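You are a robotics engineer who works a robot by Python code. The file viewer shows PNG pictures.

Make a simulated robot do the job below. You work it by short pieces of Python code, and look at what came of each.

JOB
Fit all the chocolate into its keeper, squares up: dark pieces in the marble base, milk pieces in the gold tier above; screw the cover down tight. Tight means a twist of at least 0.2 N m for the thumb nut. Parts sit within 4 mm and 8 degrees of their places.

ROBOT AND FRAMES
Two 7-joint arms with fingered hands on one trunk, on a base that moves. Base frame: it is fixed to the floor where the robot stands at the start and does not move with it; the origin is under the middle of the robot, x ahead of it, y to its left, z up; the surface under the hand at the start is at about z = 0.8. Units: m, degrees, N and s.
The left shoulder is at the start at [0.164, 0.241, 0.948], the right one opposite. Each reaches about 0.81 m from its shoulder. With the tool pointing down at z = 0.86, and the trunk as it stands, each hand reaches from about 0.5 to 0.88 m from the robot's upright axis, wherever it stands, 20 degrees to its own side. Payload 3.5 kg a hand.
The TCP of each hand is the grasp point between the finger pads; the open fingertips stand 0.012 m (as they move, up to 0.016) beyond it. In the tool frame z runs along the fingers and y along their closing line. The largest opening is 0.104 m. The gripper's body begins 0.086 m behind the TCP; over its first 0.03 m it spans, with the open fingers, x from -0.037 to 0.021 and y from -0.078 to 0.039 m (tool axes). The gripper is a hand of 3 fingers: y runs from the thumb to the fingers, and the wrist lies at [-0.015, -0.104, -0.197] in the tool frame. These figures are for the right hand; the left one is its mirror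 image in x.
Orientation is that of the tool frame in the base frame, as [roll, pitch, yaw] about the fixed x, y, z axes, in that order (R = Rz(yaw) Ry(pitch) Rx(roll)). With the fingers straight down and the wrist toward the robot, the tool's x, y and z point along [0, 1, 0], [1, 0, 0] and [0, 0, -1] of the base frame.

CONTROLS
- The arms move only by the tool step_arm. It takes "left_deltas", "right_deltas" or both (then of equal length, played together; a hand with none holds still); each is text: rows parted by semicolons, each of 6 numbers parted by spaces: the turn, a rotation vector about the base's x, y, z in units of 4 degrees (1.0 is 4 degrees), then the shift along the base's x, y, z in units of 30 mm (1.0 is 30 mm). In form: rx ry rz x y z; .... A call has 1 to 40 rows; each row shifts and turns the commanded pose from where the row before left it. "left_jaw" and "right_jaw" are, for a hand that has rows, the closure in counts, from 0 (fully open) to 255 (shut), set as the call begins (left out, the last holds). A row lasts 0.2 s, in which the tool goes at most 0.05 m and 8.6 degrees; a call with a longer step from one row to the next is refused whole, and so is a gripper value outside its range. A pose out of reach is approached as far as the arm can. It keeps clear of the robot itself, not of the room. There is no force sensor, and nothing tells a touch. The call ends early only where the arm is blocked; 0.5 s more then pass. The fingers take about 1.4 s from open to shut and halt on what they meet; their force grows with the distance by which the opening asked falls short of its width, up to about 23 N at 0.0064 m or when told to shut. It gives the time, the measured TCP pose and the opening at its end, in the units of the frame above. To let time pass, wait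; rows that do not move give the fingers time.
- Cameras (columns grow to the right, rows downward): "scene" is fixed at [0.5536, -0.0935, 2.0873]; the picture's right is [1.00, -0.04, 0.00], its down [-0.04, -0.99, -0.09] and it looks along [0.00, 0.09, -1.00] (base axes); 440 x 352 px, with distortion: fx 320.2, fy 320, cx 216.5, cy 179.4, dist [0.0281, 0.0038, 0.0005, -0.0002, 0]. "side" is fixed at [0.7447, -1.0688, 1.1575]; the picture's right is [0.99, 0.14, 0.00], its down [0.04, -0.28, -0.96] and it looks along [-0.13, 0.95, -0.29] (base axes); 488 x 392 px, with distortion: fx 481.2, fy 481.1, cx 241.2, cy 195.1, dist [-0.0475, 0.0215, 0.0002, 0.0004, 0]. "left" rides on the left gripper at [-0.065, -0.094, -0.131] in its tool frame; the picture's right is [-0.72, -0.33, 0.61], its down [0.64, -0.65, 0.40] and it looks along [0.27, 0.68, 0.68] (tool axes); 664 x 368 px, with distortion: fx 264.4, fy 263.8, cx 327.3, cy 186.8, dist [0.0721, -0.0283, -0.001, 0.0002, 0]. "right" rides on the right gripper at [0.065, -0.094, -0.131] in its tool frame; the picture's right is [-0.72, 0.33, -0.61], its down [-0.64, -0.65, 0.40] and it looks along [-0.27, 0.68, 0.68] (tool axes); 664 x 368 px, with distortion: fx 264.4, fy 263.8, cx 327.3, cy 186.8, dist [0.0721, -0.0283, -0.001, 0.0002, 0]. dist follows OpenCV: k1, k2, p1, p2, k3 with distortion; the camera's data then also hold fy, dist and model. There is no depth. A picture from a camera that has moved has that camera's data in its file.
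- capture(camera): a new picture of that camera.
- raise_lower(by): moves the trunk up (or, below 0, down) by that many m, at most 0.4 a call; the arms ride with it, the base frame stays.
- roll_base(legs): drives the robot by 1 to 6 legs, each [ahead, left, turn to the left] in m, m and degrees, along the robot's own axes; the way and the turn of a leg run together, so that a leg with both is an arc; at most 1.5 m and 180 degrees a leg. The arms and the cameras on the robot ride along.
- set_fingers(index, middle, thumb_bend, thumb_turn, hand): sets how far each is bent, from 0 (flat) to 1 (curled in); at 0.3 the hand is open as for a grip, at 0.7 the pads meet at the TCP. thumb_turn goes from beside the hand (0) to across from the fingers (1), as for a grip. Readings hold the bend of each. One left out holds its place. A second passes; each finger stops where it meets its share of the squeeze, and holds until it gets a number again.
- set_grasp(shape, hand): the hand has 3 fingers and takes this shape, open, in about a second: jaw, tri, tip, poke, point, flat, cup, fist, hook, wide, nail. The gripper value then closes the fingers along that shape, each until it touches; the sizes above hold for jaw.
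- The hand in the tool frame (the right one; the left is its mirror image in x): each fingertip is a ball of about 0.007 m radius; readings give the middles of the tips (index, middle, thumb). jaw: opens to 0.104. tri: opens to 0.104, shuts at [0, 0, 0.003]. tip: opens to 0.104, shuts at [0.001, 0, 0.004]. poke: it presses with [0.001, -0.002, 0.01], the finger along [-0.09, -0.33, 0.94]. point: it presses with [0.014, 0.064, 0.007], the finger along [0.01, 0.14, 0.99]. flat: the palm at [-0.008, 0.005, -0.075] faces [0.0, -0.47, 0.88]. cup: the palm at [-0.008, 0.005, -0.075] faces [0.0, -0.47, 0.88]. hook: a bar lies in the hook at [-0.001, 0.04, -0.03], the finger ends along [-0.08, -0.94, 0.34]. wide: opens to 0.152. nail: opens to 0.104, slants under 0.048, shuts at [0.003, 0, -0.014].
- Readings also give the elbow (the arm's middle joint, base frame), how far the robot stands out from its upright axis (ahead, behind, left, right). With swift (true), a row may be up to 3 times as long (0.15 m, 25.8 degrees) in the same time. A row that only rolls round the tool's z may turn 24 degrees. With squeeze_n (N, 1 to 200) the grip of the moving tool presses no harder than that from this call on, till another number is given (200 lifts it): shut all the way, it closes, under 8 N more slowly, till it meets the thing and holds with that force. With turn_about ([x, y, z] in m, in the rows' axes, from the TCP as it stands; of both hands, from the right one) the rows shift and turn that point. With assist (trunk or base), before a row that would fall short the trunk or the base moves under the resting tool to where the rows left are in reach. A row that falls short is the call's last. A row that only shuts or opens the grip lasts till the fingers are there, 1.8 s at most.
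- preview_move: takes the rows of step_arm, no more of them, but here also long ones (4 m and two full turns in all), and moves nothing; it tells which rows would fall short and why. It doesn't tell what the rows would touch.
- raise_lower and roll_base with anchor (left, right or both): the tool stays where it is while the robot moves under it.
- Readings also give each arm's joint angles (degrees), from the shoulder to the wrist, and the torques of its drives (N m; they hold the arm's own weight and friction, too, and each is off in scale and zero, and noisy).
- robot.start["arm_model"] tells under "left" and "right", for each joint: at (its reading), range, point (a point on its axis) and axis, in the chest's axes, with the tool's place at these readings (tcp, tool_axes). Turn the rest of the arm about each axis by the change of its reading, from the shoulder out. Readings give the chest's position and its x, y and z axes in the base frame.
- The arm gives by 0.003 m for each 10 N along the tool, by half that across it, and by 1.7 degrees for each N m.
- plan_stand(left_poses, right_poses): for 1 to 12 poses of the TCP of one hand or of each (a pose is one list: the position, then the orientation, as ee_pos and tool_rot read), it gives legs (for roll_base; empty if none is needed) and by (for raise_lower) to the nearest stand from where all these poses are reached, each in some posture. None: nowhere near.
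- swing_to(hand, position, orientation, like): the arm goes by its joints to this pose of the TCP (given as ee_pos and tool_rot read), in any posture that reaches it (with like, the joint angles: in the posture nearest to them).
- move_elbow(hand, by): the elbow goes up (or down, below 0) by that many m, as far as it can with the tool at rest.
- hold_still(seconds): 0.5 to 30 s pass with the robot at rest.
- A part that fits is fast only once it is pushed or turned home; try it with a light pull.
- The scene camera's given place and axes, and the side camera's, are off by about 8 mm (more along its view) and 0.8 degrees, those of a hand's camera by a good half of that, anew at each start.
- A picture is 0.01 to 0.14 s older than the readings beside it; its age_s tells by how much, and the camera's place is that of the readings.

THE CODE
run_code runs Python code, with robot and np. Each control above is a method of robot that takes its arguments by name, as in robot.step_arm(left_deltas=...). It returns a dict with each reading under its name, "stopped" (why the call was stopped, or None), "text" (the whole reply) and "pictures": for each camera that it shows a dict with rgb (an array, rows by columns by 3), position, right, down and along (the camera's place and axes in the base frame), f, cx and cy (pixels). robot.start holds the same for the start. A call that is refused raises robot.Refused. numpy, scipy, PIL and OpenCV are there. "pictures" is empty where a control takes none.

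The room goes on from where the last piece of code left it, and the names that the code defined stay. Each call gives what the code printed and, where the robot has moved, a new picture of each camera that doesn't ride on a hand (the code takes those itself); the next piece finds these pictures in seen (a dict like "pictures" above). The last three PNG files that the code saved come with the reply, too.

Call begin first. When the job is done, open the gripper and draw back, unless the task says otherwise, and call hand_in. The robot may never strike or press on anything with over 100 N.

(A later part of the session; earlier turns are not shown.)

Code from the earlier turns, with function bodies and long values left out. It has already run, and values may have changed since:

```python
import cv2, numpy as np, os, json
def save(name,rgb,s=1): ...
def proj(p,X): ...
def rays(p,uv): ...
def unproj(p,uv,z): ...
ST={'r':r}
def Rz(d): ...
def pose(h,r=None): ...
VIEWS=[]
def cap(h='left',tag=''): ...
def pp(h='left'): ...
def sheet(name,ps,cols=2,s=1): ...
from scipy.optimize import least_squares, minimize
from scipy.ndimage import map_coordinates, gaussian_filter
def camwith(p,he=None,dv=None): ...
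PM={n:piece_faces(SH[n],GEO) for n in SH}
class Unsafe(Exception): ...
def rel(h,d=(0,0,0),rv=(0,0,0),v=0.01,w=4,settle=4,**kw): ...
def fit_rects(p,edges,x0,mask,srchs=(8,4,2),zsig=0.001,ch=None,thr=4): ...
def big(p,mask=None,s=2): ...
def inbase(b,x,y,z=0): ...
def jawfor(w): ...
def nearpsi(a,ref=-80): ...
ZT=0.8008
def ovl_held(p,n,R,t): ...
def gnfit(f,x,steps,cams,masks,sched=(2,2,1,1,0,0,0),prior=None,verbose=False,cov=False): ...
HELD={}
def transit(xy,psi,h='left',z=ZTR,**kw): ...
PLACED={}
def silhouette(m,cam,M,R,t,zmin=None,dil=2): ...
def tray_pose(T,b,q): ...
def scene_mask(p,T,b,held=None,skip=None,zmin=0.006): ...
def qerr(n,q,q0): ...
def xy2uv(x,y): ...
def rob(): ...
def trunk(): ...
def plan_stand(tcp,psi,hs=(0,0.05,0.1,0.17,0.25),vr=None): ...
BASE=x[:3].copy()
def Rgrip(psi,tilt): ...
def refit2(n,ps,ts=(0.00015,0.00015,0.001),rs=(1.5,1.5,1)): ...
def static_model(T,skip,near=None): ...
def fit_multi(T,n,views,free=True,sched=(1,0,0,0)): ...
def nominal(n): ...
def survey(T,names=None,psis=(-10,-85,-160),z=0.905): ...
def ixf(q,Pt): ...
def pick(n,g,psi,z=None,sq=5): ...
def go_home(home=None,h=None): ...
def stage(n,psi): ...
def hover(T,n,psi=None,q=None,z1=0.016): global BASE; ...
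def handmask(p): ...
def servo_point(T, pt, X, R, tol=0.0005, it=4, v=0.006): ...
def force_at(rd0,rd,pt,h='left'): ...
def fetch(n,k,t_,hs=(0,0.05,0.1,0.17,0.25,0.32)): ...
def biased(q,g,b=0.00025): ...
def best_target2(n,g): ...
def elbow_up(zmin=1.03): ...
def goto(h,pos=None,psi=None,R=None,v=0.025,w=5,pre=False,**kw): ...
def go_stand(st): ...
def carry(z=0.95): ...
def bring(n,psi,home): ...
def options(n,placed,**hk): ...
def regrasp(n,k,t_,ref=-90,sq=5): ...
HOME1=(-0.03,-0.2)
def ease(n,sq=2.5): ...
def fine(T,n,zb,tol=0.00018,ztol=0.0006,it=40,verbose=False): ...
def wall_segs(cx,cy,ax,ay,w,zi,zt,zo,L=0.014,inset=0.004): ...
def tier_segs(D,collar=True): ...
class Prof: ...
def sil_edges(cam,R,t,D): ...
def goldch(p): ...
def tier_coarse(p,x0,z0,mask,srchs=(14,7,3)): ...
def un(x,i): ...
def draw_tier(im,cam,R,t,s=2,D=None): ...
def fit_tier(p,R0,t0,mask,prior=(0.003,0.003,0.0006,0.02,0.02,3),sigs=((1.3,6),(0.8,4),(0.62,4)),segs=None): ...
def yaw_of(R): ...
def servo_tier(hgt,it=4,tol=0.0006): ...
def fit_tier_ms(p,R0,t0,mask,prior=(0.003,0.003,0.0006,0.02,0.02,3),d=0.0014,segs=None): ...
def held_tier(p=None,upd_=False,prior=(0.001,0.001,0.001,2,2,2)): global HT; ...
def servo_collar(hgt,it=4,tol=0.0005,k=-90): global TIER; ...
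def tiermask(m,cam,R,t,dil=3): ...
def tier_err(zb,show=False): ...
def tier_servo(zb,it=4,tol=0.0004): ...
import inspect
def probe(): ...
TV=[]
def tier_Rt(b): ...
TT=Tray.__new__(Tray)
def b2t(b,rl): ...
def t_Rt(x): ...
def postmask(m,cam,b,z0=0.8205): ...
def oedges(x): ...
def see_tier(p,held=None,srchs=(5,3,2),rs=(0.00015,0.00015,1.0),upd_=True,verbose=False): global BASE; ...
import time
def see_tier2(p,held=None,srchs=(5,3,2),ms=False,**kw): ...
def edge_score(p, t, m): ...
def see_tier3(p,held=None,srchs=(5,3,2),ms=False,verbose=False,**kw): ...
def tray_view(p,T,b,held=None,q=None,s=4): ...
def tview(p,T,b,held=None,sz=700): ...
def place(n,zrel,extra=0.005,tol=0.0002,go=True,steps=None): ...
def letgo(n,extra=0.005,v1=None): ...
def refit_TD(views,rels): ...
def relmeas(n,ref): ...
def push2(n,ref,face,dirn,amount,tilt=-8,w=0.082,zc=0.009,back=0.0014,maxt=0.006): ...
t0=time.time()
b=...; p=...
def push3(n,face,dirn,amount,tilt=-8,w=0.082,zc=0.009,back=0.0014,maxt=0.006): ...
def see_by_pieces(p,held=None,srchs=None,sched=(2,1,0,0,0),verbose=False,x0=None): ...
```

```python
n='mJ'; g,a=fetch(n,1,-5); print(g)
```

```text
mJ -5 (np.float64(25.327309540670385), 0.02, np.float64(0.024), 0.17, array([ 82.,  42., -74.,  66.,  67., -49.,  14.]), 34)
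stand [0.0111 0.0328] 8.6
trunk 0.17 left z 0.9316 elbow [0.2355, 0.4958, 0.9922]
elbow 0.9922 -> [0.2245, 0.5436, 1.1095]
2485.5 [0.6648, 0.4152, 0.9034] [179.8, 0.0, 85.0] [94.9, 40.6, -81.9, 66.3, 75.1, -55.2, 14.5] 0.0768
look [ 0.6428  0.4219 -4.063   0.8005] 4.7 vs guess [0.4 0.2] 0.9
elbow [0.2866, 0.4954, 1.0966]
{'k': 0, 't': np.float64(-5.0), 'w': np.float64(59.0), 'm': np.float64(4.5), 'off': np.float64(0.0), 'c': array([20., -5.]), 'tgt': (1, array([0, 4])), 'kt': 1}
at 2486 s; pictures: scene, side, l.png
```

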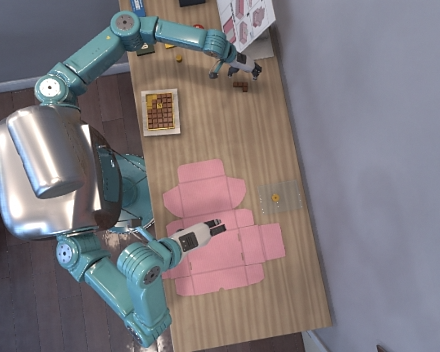

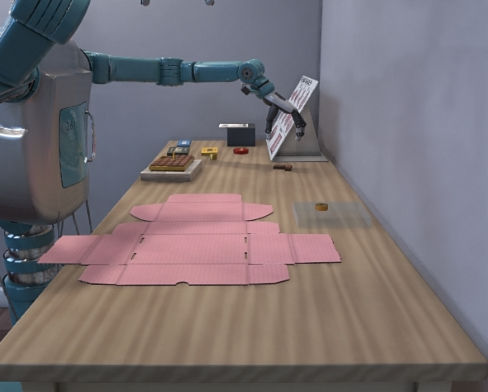

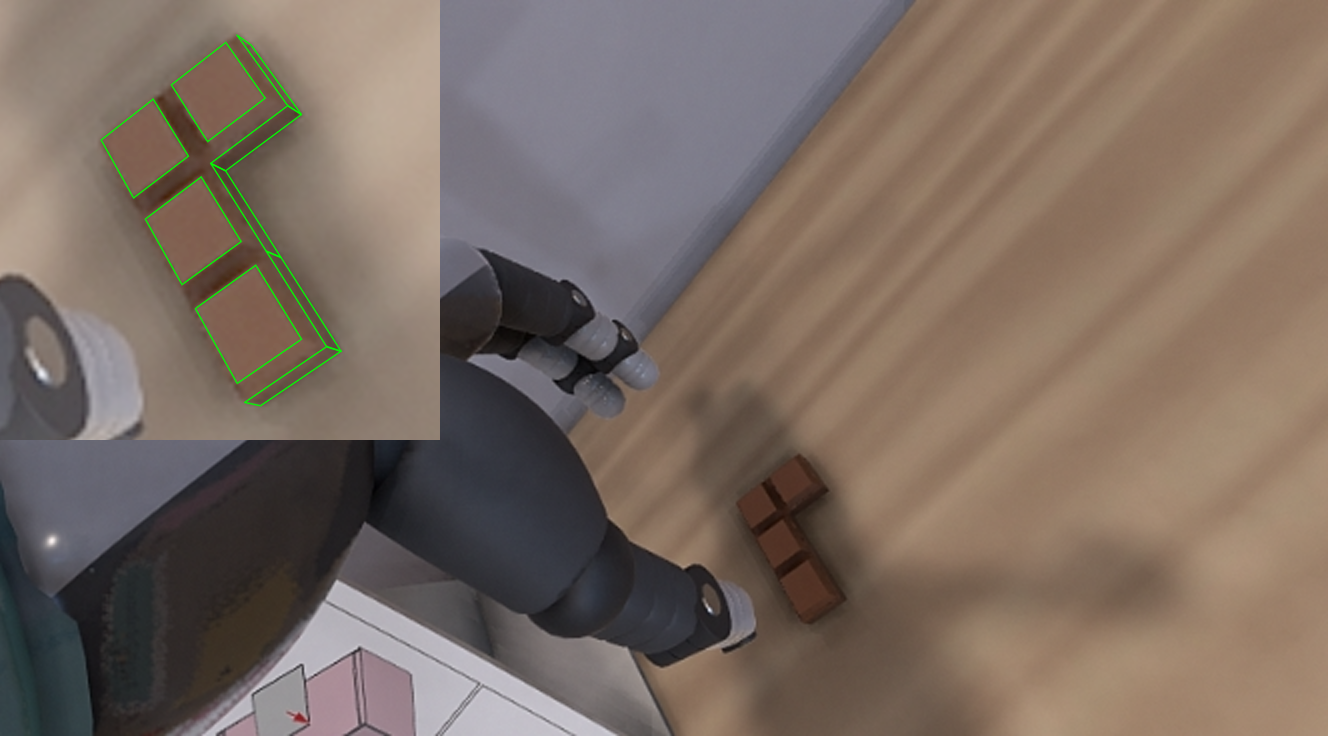

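```python
pick(n,g,a); go_home(HOME1,0.36); stage(n,60); obs=[VIEWS[-1]]; rel('left',(0,0,0.012)); obs.append(cap()); refit2(n,obs); sheet('a.png',ST['gi']+[ovl_held(obs[-1],n,*HELD[n])],4); pp()
q=biased(best_target2(n,g),g,0.0001); hover(TT,n,psi=92,q=q); print(TT.rel,TT.score); p=cap(); refit2(n,ST['obs']+[p]); b=TT.see(p,n,verbose=True); see_by_pieces(p,n,verbose=True); save('t.png',tview(p,TT,b,n)); pp()
```

```text
goto err left [-0.0043 -0.002   0.0017] 0.3
seen 4.6 moved [-0.3 -0.9]
servo 1 [ 0.2 -0.8 -0.1] [-0.   0.4 -0.1] 4.5
servo 4 [-0.   0.2  0.2] [ 0.  -0.2  0.5] 4.4
free height 11.69 TP z 0.811 dtorque [-2.36 -0.42 -1.48 -0.18  0.06 -0.2  -0.05]
free height 12.51 TP z 0.8109 dtorque [-4.05 -0.48 -2.53  0.01  0.05 -0.34 -0.01]
free height 11.34 TP z 0.8104 dtorque [-3.94 -0.69 -2.8  -0.04  0.06 -0.3  -0.02]
closed [ 0.35  4.71 11.05] 4.6
in hand lifted [-0.05  0.01  0.21] [-0.3  0.   0.1] 4.7 0.0559
refit [ 0.07  0.07 -0.05] [ 0.3 -1.   0. ] 5.1 centre [ 0.28  4.78 11.21] tilt [0.2 1. ]
trunk 0.36 left z 1.1377 elbow [0.2013, 0.508, 1.2472]
stand [-0.0271 -0.1996] 8.3
goto err left [-0.0021 -0.002  -0.0032] 0.2
in hand staged [-0.13  0.03 -0.09] [-0.7 -1.   0.5] 5.4 0.0548
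refit [-0.26  0.07 -0.02] [-0.9 -0.8  0.4] 7.4 centre [-0.05  4.92 11.18] tilt [-0.7  1.7]
2525.9 [0.4799, 0.2705, 0.8478] [-180.0, 0.1, 150.1] [42.0, 38.0, -53.7, 69.0, 16.1, -69.8, 85.8] 0.0551
target offset [ 0.18 -0.36 -0.04] {'wall': 0.96, 'mS5': 1.03, 'mT': 1.36}
tray [0.3342 0.3116 2.3617 0.0001]
tray servo z=40.0 1 [0.47 0.1  0.26] 0.21 tilt [-1.6 -0.9]
in hand  [-0.2  -0.08 -0.15] [-0.1 -0.2 -0.1] 13.2 0.0549
in hand  [-0.18 -0.01 -0.  ] [ 0.1 -0.5 -0.3] 10.6 0.0549
tray servo z=16.0 1 [-0.05 -0.63  0.03] -0.3 tilt [-0.5 -0.4]
in hand  [-0.1   0.06  0.03] [-0.1 -0.3 -0.3] 8.5 0.0549
[ 0.0003 -0.0004  0.1905] 1.7447600290268073
refit [-0.04  0.2   0.22] [-0.2 -0.4 -0.1] 10.5 centre [-0.13  5.14 11.4 ] tilt [-0.9  2.2]
tier [ 0.3346  0.3103  2.3285 -0.0002] rel [ 0.42 -0.4   0.17] score 1.73 11.5 (11, [0, 62, 22, 13])
by pieces [ 0.3345  0.3106  2.2249 -0.0001] 14.2
2532.9 [0.2982, 0.3501, 0.8627] [-179.8, -1.3, -177.3] [21.1, 61.0, -44.0, 95.2, 25.0, -87.5, 116.0] 0.0549
at 2533 s; pictures: scene, side, a.png, t.png
```

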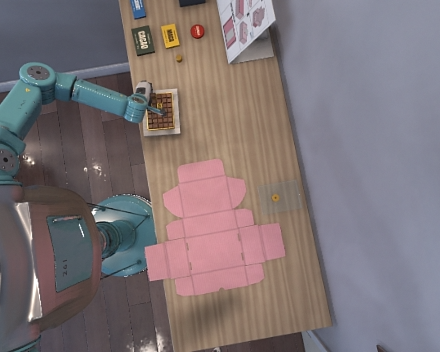

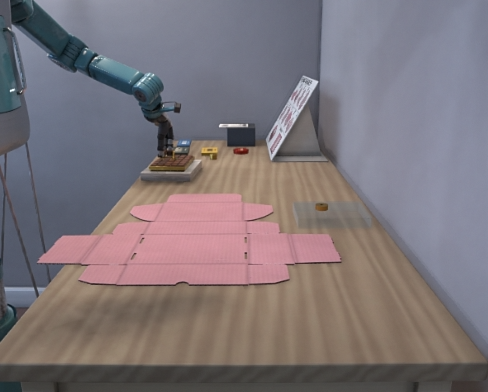

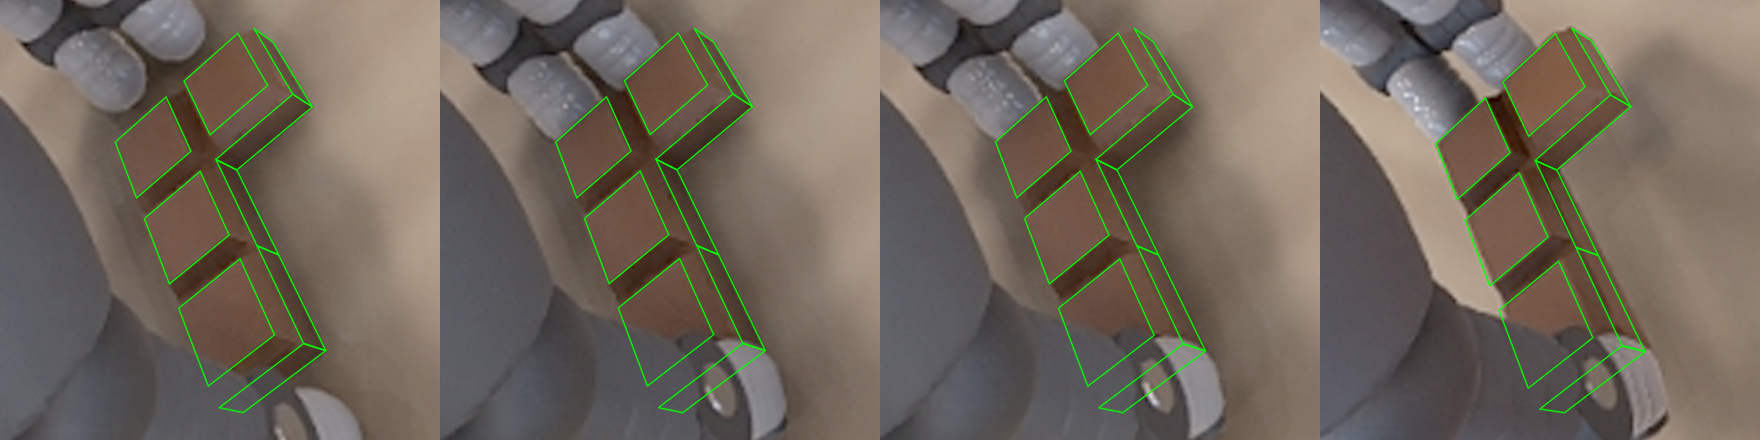

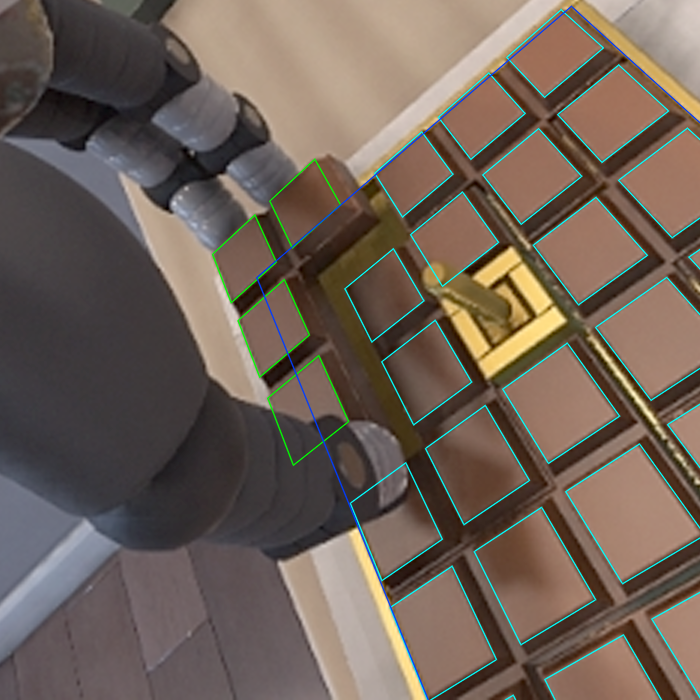

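```python
TT.see=see_by_pieces; ST['q'][0]+=0.00015
ok=place(n,0.0106,extra=0.005,steps=[0.0135]); TT.see=see_tier3
if ok: survey(TT,psis=(80,30,-20)); print(TT.rel)
```

```text
tray servo z=13.5 2 [0.14 0.39 0.37] -0.04 tilt [-0.8 -0.2]
in hand  [0.03 0.09 0.06] [-0.2  0.  -0. ] 9.0 0.0549
fine 21 [ 0.27  0.16  0.44 -0.05]
in hand  [-0.08 -0.04 -0.07] [-0.1 -0.  -0.1] 8.7 0.0547
F [-0.3  0.5 -1.2] [ 0.0003 -0.0004  0.1779] 13.9
released [-0.12 -0.72 -0.39] 8.7
slower (True, np.float64(14.972106407356632), np.float64(44.60714621117401), array([ 29.,  72., -48.,  75., 109., -37., -50.]))
mZ xy,deg [ 0.46 -0.59  0.05] z 0.03 tilt [-0.2  0.1] 6.9
mI xy,deg [ 0.36 -0.58 -0.05] z 0.14 tilt [-0.6  0.6] 8.1
mS5 xy,deg [ 0.22 -0.91  0.09] z 0.24 tilt [-0.4  0.7] 9.9
mP xy,deg [ 0.08  0.12 -0.32] z -0.02 tilt [-0.4  0.3] 8.0
mS xy,deg [ 0.48 -0.29 -0.35] z 0.41 tilt [-0.3  0.5] 10.5
mZ5 xy,deg [-0.3  -0.11  0.07] z 0.34 tilt [-0.6  0.2] 10.0
mT xy,deg [ 0.69 -0.5   0.72] z 0.22 tilt [-0.2 -0.1] 6.9
mJ xy,deg [-0.   -1.15  0.01] z 0.20 tilt [-0.2  0.6] 8.7
[ 0.0004 -0.0004  0.1204]
at 2562 s; pictures: scene, side, t.png, s.png
```

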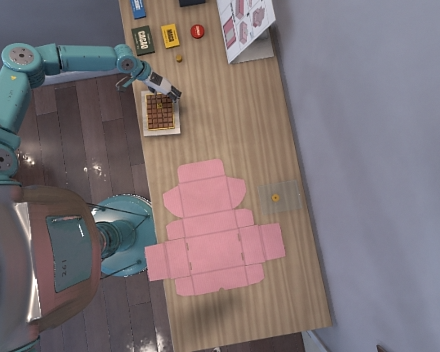

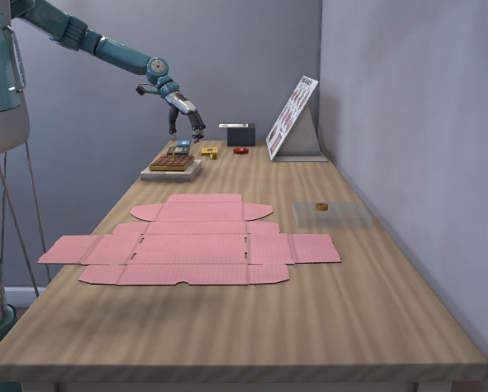

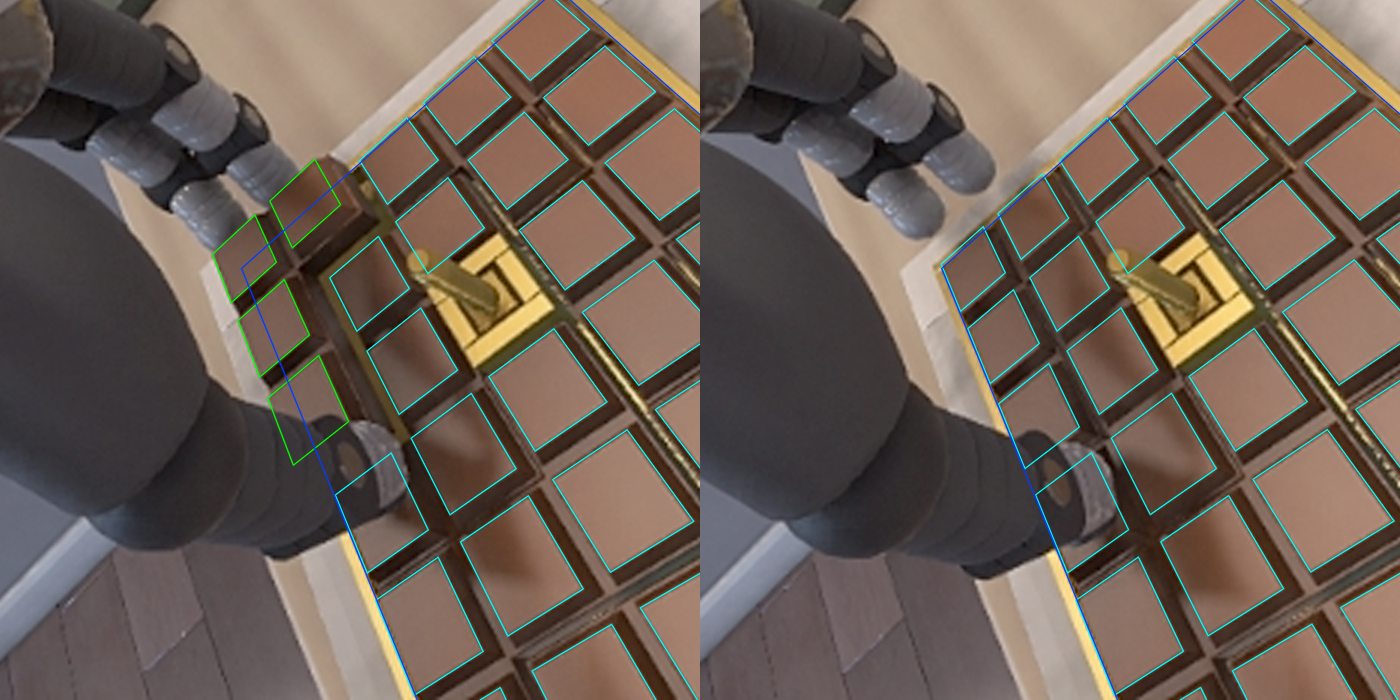

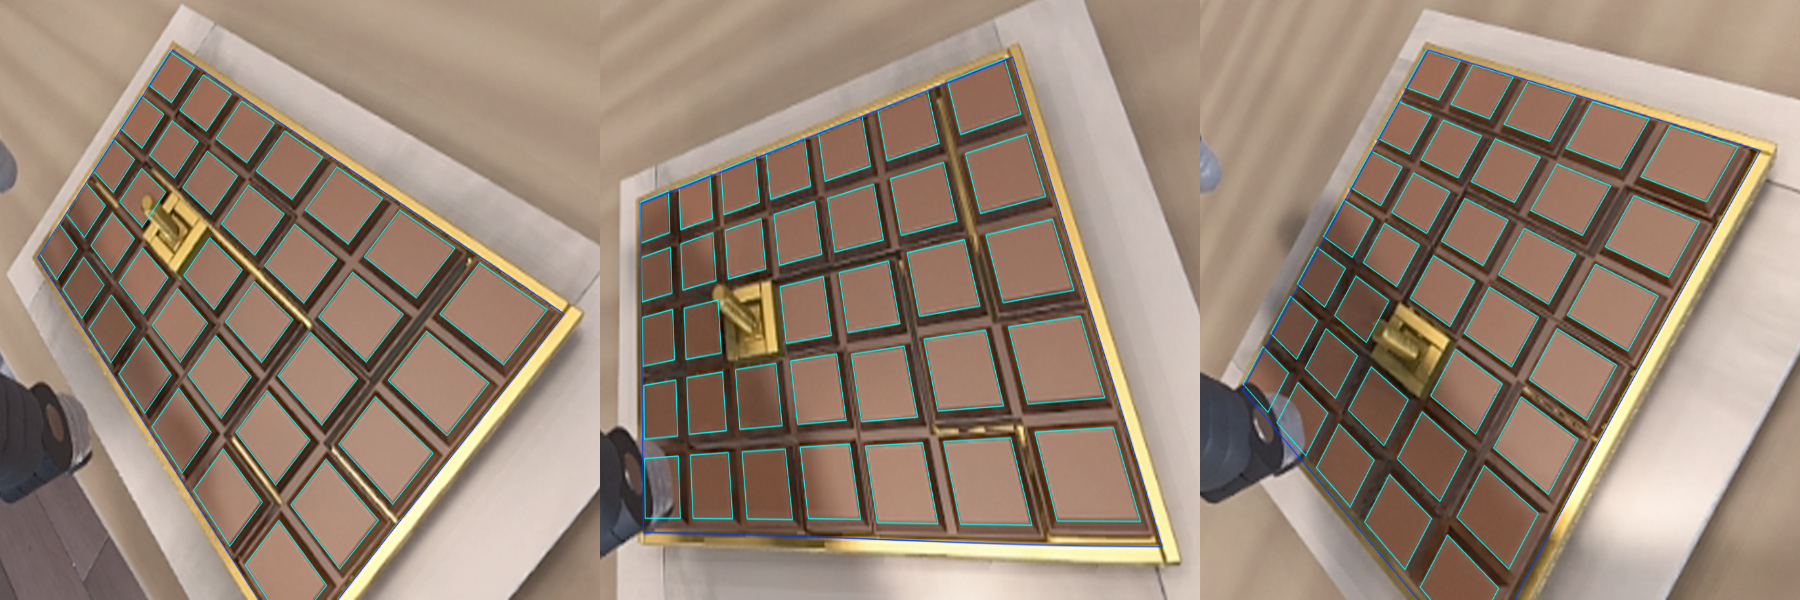

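```python
c=np.array([0.772,-0.05,0]); print(xy2uv(*c[:2]))
for a in (7.6,-30,40): print(a,plan_stand(c,a,hs=(0.05,0.1,0.17,0.25,0.32)))
print(rob(),trunk(),pose('right')[0],ST['r']['right_elbow'])
```

```text
[ 0.7586 -0.1517]
7.6 [(np.float64(24.495011869126774), 0.02, np.float64(-0.302), 0.17, array([ 86.,  15., -78.,  48.,  50., -55.,  41.]), 23)]
-30 [(np.float64(23.395011869126773), 0.02, np.float64(-0.202), 0.1, array([ 96.,  10., -71.,  48.,  72., -57.,  -3.]), 22)]
40 [(np.float64(23.245011869126774), 0.02, np.float64(-0.252), 0.1, array([ 98.,   4., -79.,  50.,  40., -84.,  79.]), 24)]
[-0.0004 -0.2018  8.3   ] 0.358 [ 0.4839 -0.3849  1.4406] [0.3143, -0.5931, 1.4199]
at 2562 s; pictures: none, as the robot has not moved
```

```python
go_stand((0,0.015,-0.28,0.17)); CV=[]
transit((0.76,-0.05),7.6,z=0.93,left_jaw=jawfor(0.06)); CV.append(cap()); pp(); save('l.png',big(CV[-1]))
```

```text
stand [ 0.0167 -0.2806] 8.7
trunk 0.17 left z 0.9327 elbow [0.2675, 0.1995, 0.9961]
elbow 0.9961 -> [0.2562, 0.238, 1.1162]
2577.8 [0.759, -0.0496, 0.9315] [-179.9, -0.2, 97.4] [100.4, 14.3, -85.2, 52.9, 62.2, -64.2, 42.5] 0.0597
at 2578 s; pictures: scene, side, l.png
```

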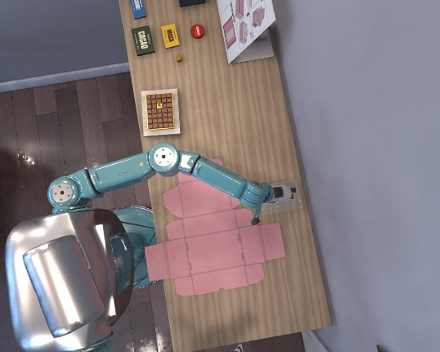

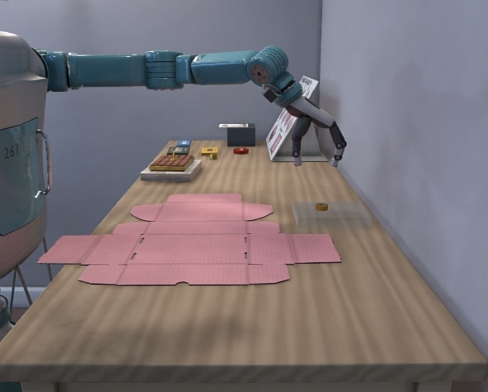

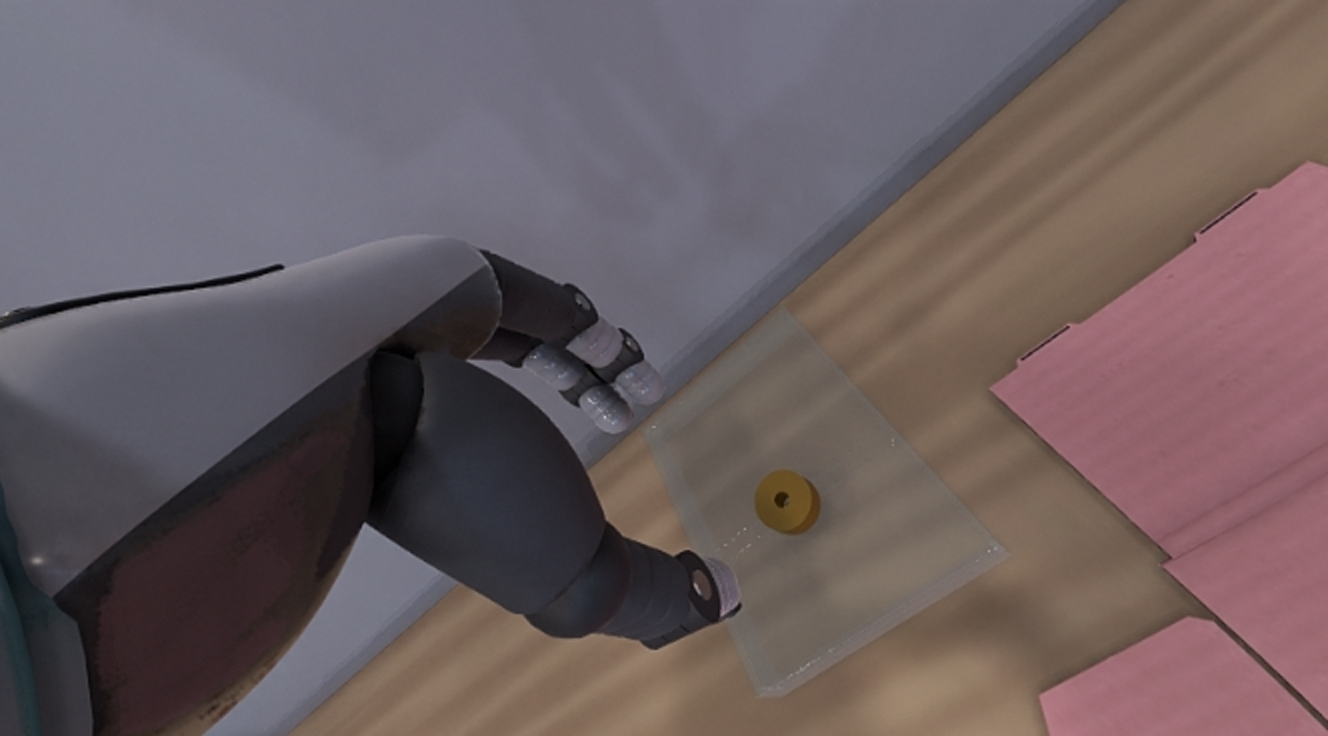

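```python
for xy,a,z in (((0.745,-0.02),7.6,0.885),((0.745,-0.03),-30,0.90),((0.73,-0.02),45,0.90),((0.70,-0.04),7.6,0.885)):
    try:
        rel('left',(0,0,max(0,0.9-pose('left')[0][2])),v=0.015,settle=0); goto('left',(xy[0],xy[1],z),a,v=0.015,w=4); CV.append(cap()); pp()
    except Unsafe as e: print(e)
def enh(p,box=(250,60,664,368),s=3):
    im=p['rgb'][box[1]:box[3],box[0]:box[2]].astype(np.float32); im=cv2.resize(im,None,fx=s,fy=s,interpolation=cv2.INTER_CUBIC); return np.clip((im-40)*2.0,0,255).astype(np.uint8)
for i in (1,2,4): save('c%d.png'%i,enh(CV[i]))
```

```text
goto err left [ 0.0021 -0.0008 -0.0038] 0.3
2579.8 [0.7471, -0.0208, 0.8812] [-179.8, 0.2, 97.5] [96.0, 20.4, -87.6, 59.0, 60.3, -59.3, 45.0] 0.0597
2583.5 [0.7444, -0.031, 0.8995] [179.6, -0.2, 60.5] [93.8, 19.7, -77.0, 47.2, 85.9, -56.1, -14.0] 0.0597
2588.5 [0.7283, -0.0209, 0.9013] [-179.9, 0.2, 134.7] [98.9, 12.3, -90.1, 56.0, 51.8, -82.1, 83.2] 0.0597
2591.7 [0.7017, -0.0409, 0.8849] [-180.0, 0.0, 97.7] [96.6, 26.6, -89.9, 76.9, 55.7, -64.3, 57.4] 0.0597
at 2592 s; pictures: scene, side, c1.png, c2.png, c4.png
```

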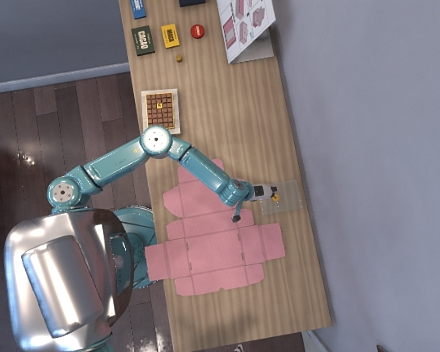

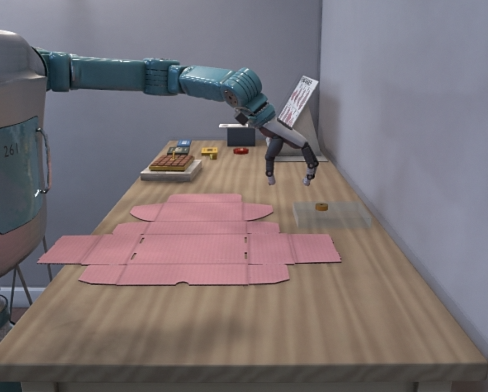

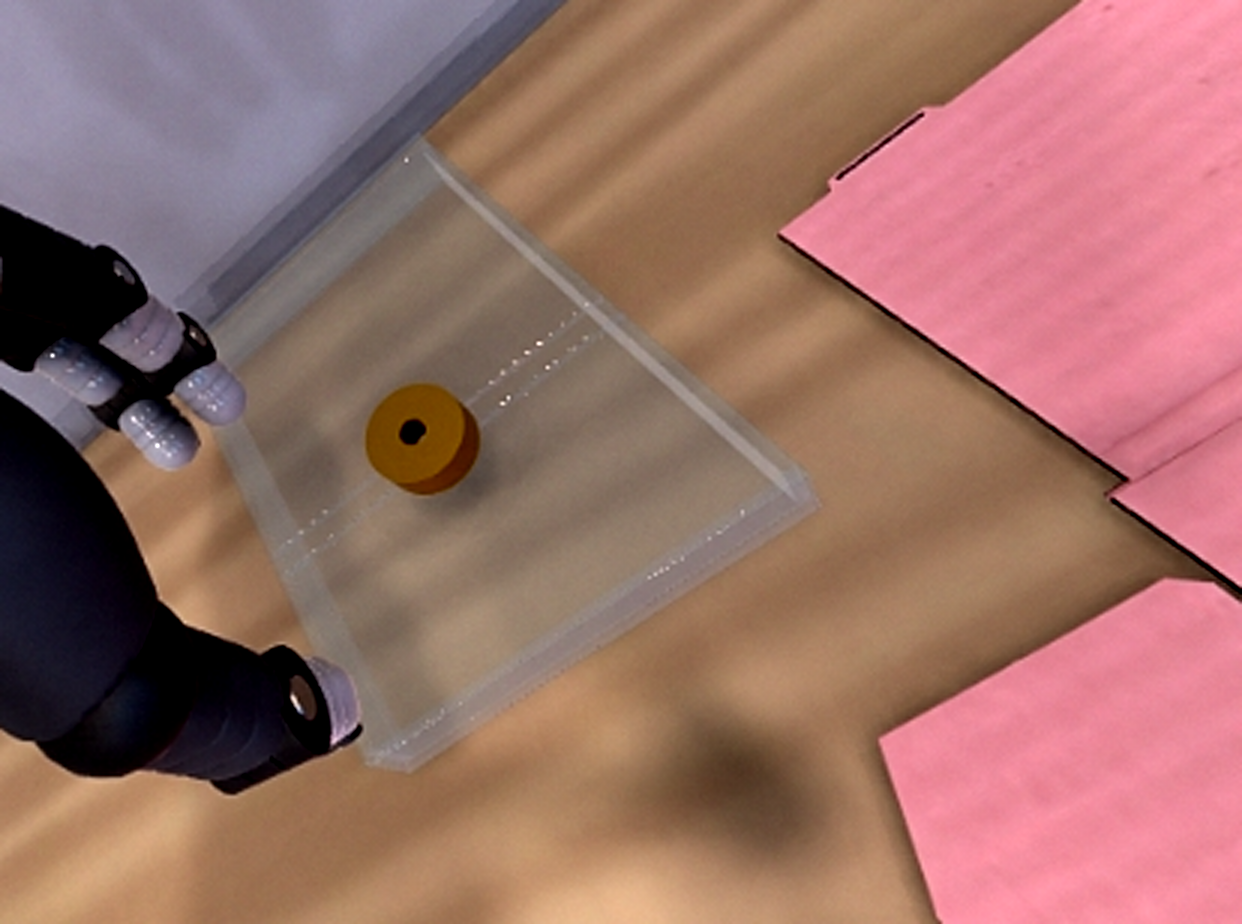

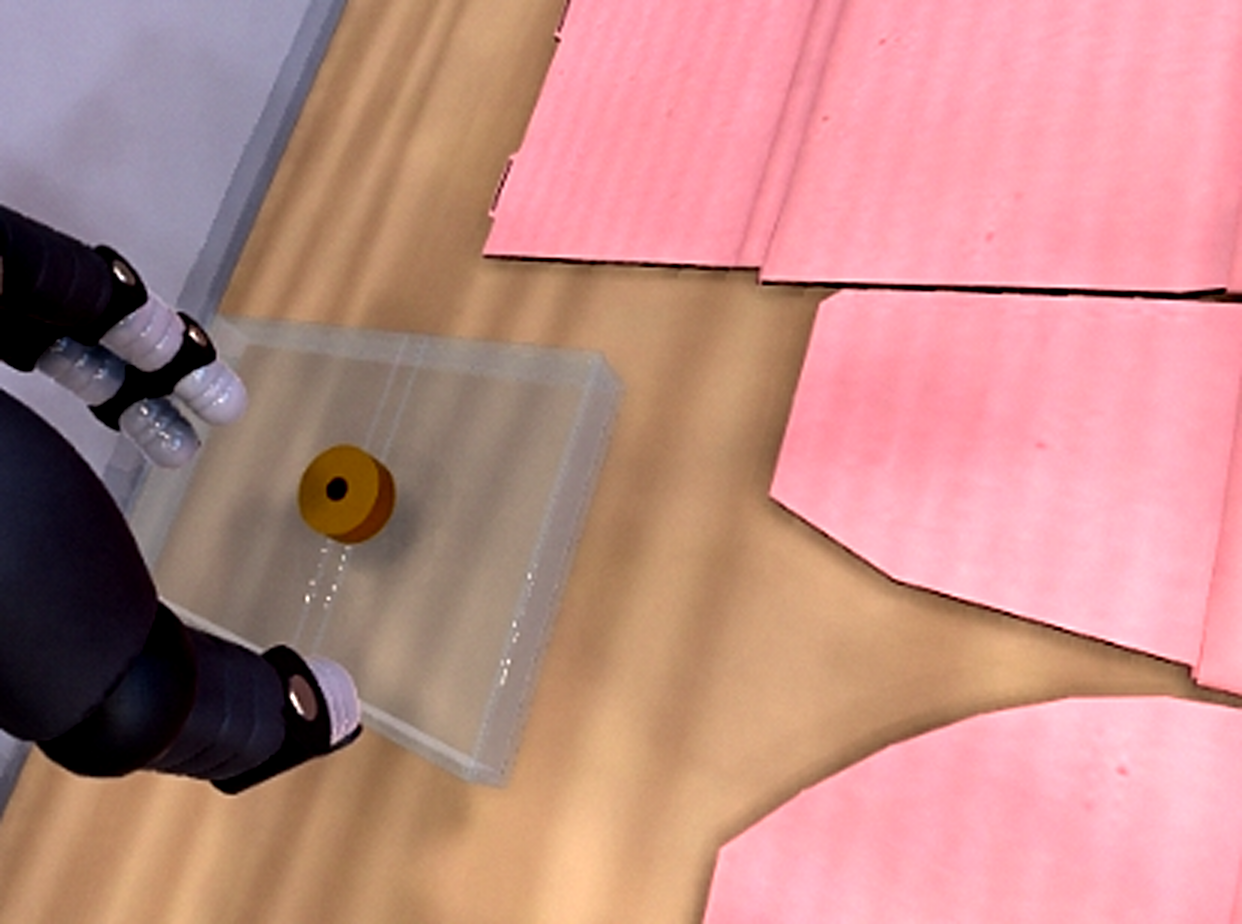

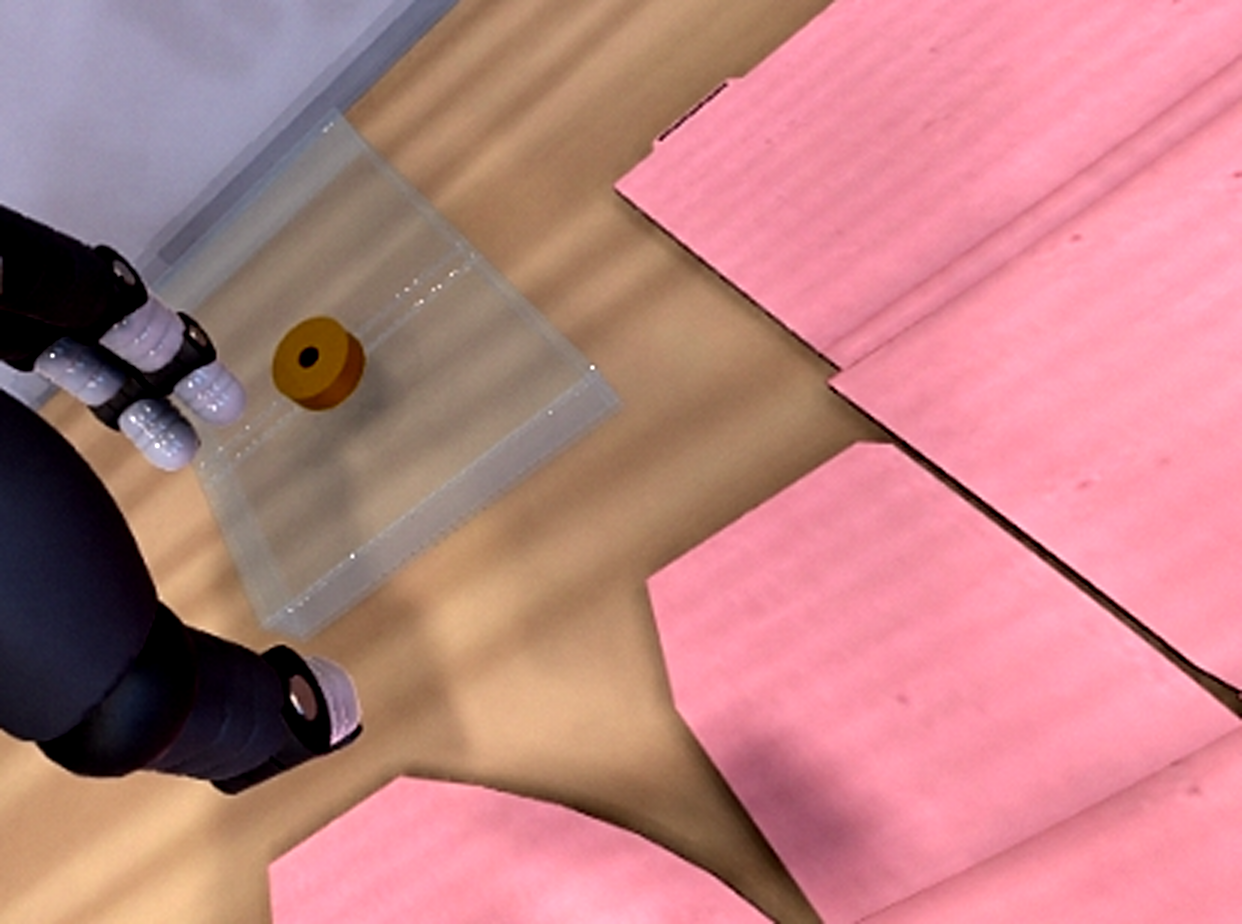

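```python
def U(u,v): return np.array([(u+.5)/3-.5+250,(v+.5)/3-.5+60])
def triang(obs):
    A=np.zeros((3,3)); b=np.zeros(3)
    for p,uv in obs:
        cam=camwith(p); d=rays(cam,np.array(uv,float)).reshape(3); d/=np.linalg.norm(d); Mx=np.eye(3)-np.outer(d,d); A+=Mx; b+=Mx@cam['position']
    X=np.linalg.solve(A,b); return X,[round(float(np.linalg.norm(proj(camwith(p),X)-uv)),1) for p,uv in obs]
pts=dict(hole=[(1,412,432),(2,337,488),(4,309,357)],nrt=[(1,803,467),(2,601,352),(4,598,366)],nrb=[(1,820,505),(2,624,384),(4,622,405)],nlt=[(1,364,758),(2,470,778),(4,262,624)],nlb=[(1,410,773),(2,506,787),(4,303,640)],frt=[(1,420,135),(4,335,107)])
PT={}
for k,o in pts.items(): PT[k],e=triang([(CV[i],U(u,v)) for i,u,v in o]); print(k,PT[k].round(4),e)
print(unproj(camwith(CV[1]),U(420,135),0.8235),unproj(camwith(CV[4]),U(335,107),0.8235))
```

```text
hole [ 0.7744 -0.053   0.8349] [0.1, 0.2, 0.2]
nrt [ 0.7273 -0.1177  0.8216] [0.9, 0.9, 0.7]
nrb [ 0.7257 -0.1171  0.8015] [0.1, 0.3, 0.2]
nlt [ 0.7113 -0.0042  0.8233] [1.3, 0.9, 0.4]
nlb [ 0.71   -0.0042  0.8023] [0.3, 0.1, 0.1]
frt [ 0.8731 -0.097   0.8278] [0.5, 0.4]
[[ 0.8776 -0.0966  0.8235]] [[ 0.8794 -0.0968  0.8235]]
at 2592 s; pictures: none, as the robot has not moved
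```

```python
def curve_edges(p,cam,X,Xin,ch,srch=2.5,mask=None,thr=4):
    # X: points on a curve, Xin: nearby points on the side where ch is higher; tangent from neighbours given as X[:,1]
    u=proj(cam,X[:,0]); t=proj(cam,X[:,1])-u; t/=np.linalg.norm(t,axis=1,keepdims=True)+1e-12; nn=np.c_[-t[:,1],t[:,0]]
    nn*=np.sign(((proj(cam,Xin)-u)*nn).sum(1))[:,None]; o=np.arange(-srch,srch+.01,0.25); out=[]
    for i in range(len(u)):
        pts=u[i]+o[:,None]*nn[i]
        if pts.min()<2 or pts[:,0].max()>ch.shape[1]-3 or pts[:,1].max()>ch.shape[0]-3: continue
        if mask is not None and mask[pts[:,1].round().astype(int),pts[:,0].round().astype(int)].any(): continue
        g_=gaussian_filter(map_coordinates(ch,(pts+0.5*nn[i]).T[::-1],order=1)-map_coordinates(ch,(pts-0.5*nn[i]).T[::-1],order=1),1.2); j=g_.argmax()
        if g_[j]<thr or j in(0,len(g_)-1): continue
        d=0.5*(g_[j-1]-g_[j+1])/(g_[j-1]-2*g_[j]+g_[j+1]-1e-9); out.append(np.r_[i,u[i]+(o[j]+0.25*d)*nn[i],nn[i]])
    return np.array(out).reshape(-1,5)
ANG=np.radians(np.arange(0,360,7.5))
def circ(r,z,da=0): return np.c_[r*np.cos(ANG+da),r*np.sin(ANG+da),np.full(len(ANG),z)]
# cover frame: origin under the bore at the bottom edge, +y toward the boss end; dims: a,b (outer halves), off, h, hb (boss top), rb, rh
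CD=np.array([0.057,0.077,0.020,0.0225,0.0341,0.014,0.0035])
def cover_feats(cam,R,t,D):
    a,b,off,h,hb,rb,rh=D; c=R.T@(cam['position']-t); F=[]
    away=(circ(1,0)[:,:2]@c[:2])<rb
    F.append(('gold',circ(rb,hb),circ(rb,hb,0.01),circ(rb*0.9,hb),away)); F.append(('gold',circ(rb,h),circ(rb,h,0.01),circ(rb*0.9,h),(circ(1,0)[:,:2]@c[:2])>rb+0.3*np.linalg.norm(c[:2])))
    F.append(('lum',circ(rh,hb),circ(rh,hb,0.01),circ(rh*1.2,hb),np.arange(len(ANG))%2==0))
    cs=np.array([(-a,-b-off),(a,-b-off),(a,b-off),(-a,b-off)]); s=np.linspace(0.05,0.95,36)[:,None]
    for i in range(4):
        A,B=cs[i],cs[(i+1)%4]; d=(B-A)/np.linalg.norm(B-A); nin=np.array([-d[1],d[0]]); z=0 if (c[:2]-A)@nin<0 else h
        X=np.c_[A+(B-A)*s,np.full(36,z)]; F.append(('blue',X,X+np.r_[d,0]*1e-4,X+np.r_[nin,0]*1e-3,np.ones(36,bool)))
    return F
def chans(p):
    I=p['rgb'].astype(np.float32); return dict(gold=I[...,0]-I[...,2],lum=I[...,0]*0.5+I[...,1]*0.5,blue=gaussian_filter(I[...,2]*1.3-I[...,0]*0.9,0.6))
def cover_obs(p,cam,R,t,D,srch,mask,use=None):
    C=chans(p); out=[]
    for k,(nm,X,X2,Xi,ok) in enumerate(cover_feats(cam,R,t,D)):
        if use is not None and k not in use: out.append(np.zeros((0,5))); continue
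        W=lambda X:X@R.T+t; o=curve_edges(p,cam,np.stack([W(X),W(X2)],1),W(Xi),C[nm],min(srch,2.5) if k==2 else srch,mask,thr=2 if nm=='blue' else 5); out.append(o[ok[o[:,0].astype(int)]])
    return out
def cover_res(cam,R,t,D,obs):
    return [((proj(cam,F[1][o[:,0].astype(int)]@R.T+t)-o[:,1:3])*o[:,3:5]).sum(1) if len(o) else np.zeros(0) for F,o in zip(cover_feats(cam,R,t,D),obs)]
def draw_cover(im,cam,R,t,D=None,s=2,obs=None,col=(0,255,0)):
    a,b,off,h,hb,rb,rh=CD if D is None else D
    cs=np.array([(-a,-b-off),(a,-b-off),(a,b-off),(-a,b-off),(-a,-b-off)]); ring=np.vstack([cs[i]+(cs[i+1]-cs[i])*np.linspace(0,1,12)[:,None] for i in range(4)])
    for X in (np.c_[ring,np.zeros(48)],np.c_[ring,np.full(48,h)],circ(rb,hb),circ(rh,hb)):
        uv=(proj(cam,X@R.T+t)+.5)*s-.5
        if uv.min()>-3000: cv2.polylines(im,[np.round(uv*16).astype(np.int32)],True,col,1,cv2.LINE_AA,4)
    if obs:
        for o in obs:
            for q_ in o: cv2.circle(im,tuple(np.round(((q_[1:3]+.5)*s-.5)).astype(int).tolist()),1,(255,0,0),-1)
    return im
cams=[camwith(p) for p in CV]; nv=len(CV)
z=np.r_[774.4,-53.0,97.9,CD*1e3,np.zeros(3*nv)]
def unz(z,i): return Rz(z[2]),np.r_[z[:2]*1e-3,ZT]+z[10+3*i:13+3*i]*1e-3,z[3:10]*1e-3
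for srch in (5,3,2):
    OB=[cover_obs(p,c,*unz(z,i),srch,handmask(p)) for i,(p,c) in enumerate(zip(CV,cams))]
    s=least_squares(lambda z:np.r_[np.concatenate([np.concatenate(cover_res(c,*unz(z,i),OB[i])) for i,c in enumerate(cams)])/0.3,np.repeat(z[10:]/0.5,4)*0.5],z,loss='soft_l1'); z=s.x
    print(z[:10].round(2),np.median(np.abs(s.fun))*0.3,[[len(o) for o in ob] for ob in OB])
print(z[10:].round(1))
CD=z[3:10]*1e-3; CP=np.r_[z[:2]*1e-3,z[2]]
save('c1.png',draw_cover(big(CV[1],s=3),cams[1],*unz(z,1),s=3,obs=OB[1])[200:1050,750:1750])
```

```text
[774.86 -52.84  97.67  57.3   77.31  19.76  23.41  34.02  13.68   3.52] 0.1273309261422806 [[26, 17, 19, 33, 25, 36, 36], [26, 17, 24, 1, 19, 36, 36], [26, 18, 24, 1, 5, 36, 36], [26, 17, 23, 36, 35, 36, 36], [25, 18, 24, 10, 15, 36, 36]]
[774.84 -52.85  97.67  57.28  77.29  19.76  23.45  34.09  13.67   3.52] 0.1354335508981999 [[25, 17, 24, 36, 25, 36, 36], [26, 17, 24, 0, 20, 36, 36], [26, 18, 24, 1, 5, 36, 36], [26, 17, 21, 34, 36, 36, 36], [25, 19, 24, 11, 14, 36, 36]]
[774.81 -52.86  97.67  57.26  77.26  19.77  23.53  34.13  13.68   3.54] 0.13564433096857484 [[25, 17, 22, 35, 25, 36, 36], [26, 17, 24, 0, 20, 36, 36], [26, 18, 24, 1, 5, 36, 36], [26, 17, 23, 36, 36, 36, 36], [25, 19, 24, 11, 14, 36, 36]]
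[ 0.2  0.6  0.2  0.3  0.1 -0.8  0.4  0.1 -0.7 -0.7 -0.6  0.8 -0.4 -0.2  0.3]
at 2592 s; pictures: c1.png
```

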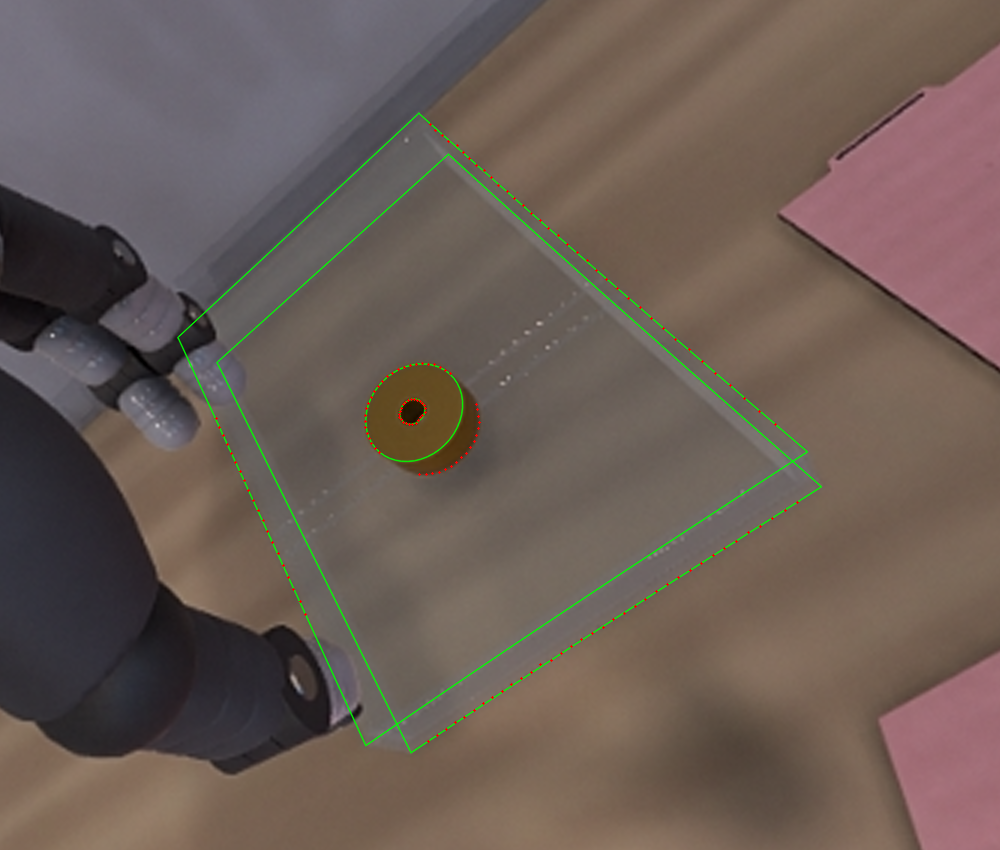

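```python
ims=[]
cand=[p for p,b in ST['views']]+[ST['obs'][-1],TV[0],TV[1]]
for p in cand:
    cam=camwith(p); b0=np.r_[BASE,0]; mb=tiermask(scene_mask(p,TT,b2t(b0,TT.rel)),cam,*t_Rt(b2t(b0,TT.rel))); b,e,nn=fit_rects(p,oedges,b0,mb,(5,3,2),zsig=0.0007)
    c=proj(cam,inbase(b,0,0.02,0.862+b[3])); x0,y0=int(c[0])-25,int(c[1])-25; s=10
    im=cv2.resize(p['rgb'][y0:y0+50,x0:x0+50],None,fx=s,fy=s,interpolation=cv2.INTER_CUBIC); im=(255*(im/255.)**0.7).astype(np.uint8)
    for zz in (0.846,0.874):
        uv=(proj(cam,circ(0.003,0)+inbase(b,0,0.02,zz+b[3]))-[x0,y0]+.5)*s-.5; cv2.polylines(im,[np.round(uv*16).astype(np.int32)],True,(0,255,0),1,cv2.LINE_AA,4)
    ims.append(im); print(b.round(4),nn)
sheet('a.png',ims,3)
```

```text
[0.3335 0.311  2.0357 0.0001] [21, 75, 8, 42]
[ 0.3343  0.3118  2.0773 -0.0011] [52, 60, 27, 43]
[0.3335 0.312  2.0423 0.0001] [61, 25, 18, 53]
[ 0.3341  0.3108  2.1534 -0.0003] [0, 62, 20, 25]
[0.3351 0.3103 2.0382 0.0007] [9, 44, 12, 72]
[0.334  0.3103 2.2251 0.    ] [21, 45, 58, 70]
at 2592 s; pictures: a.png
```

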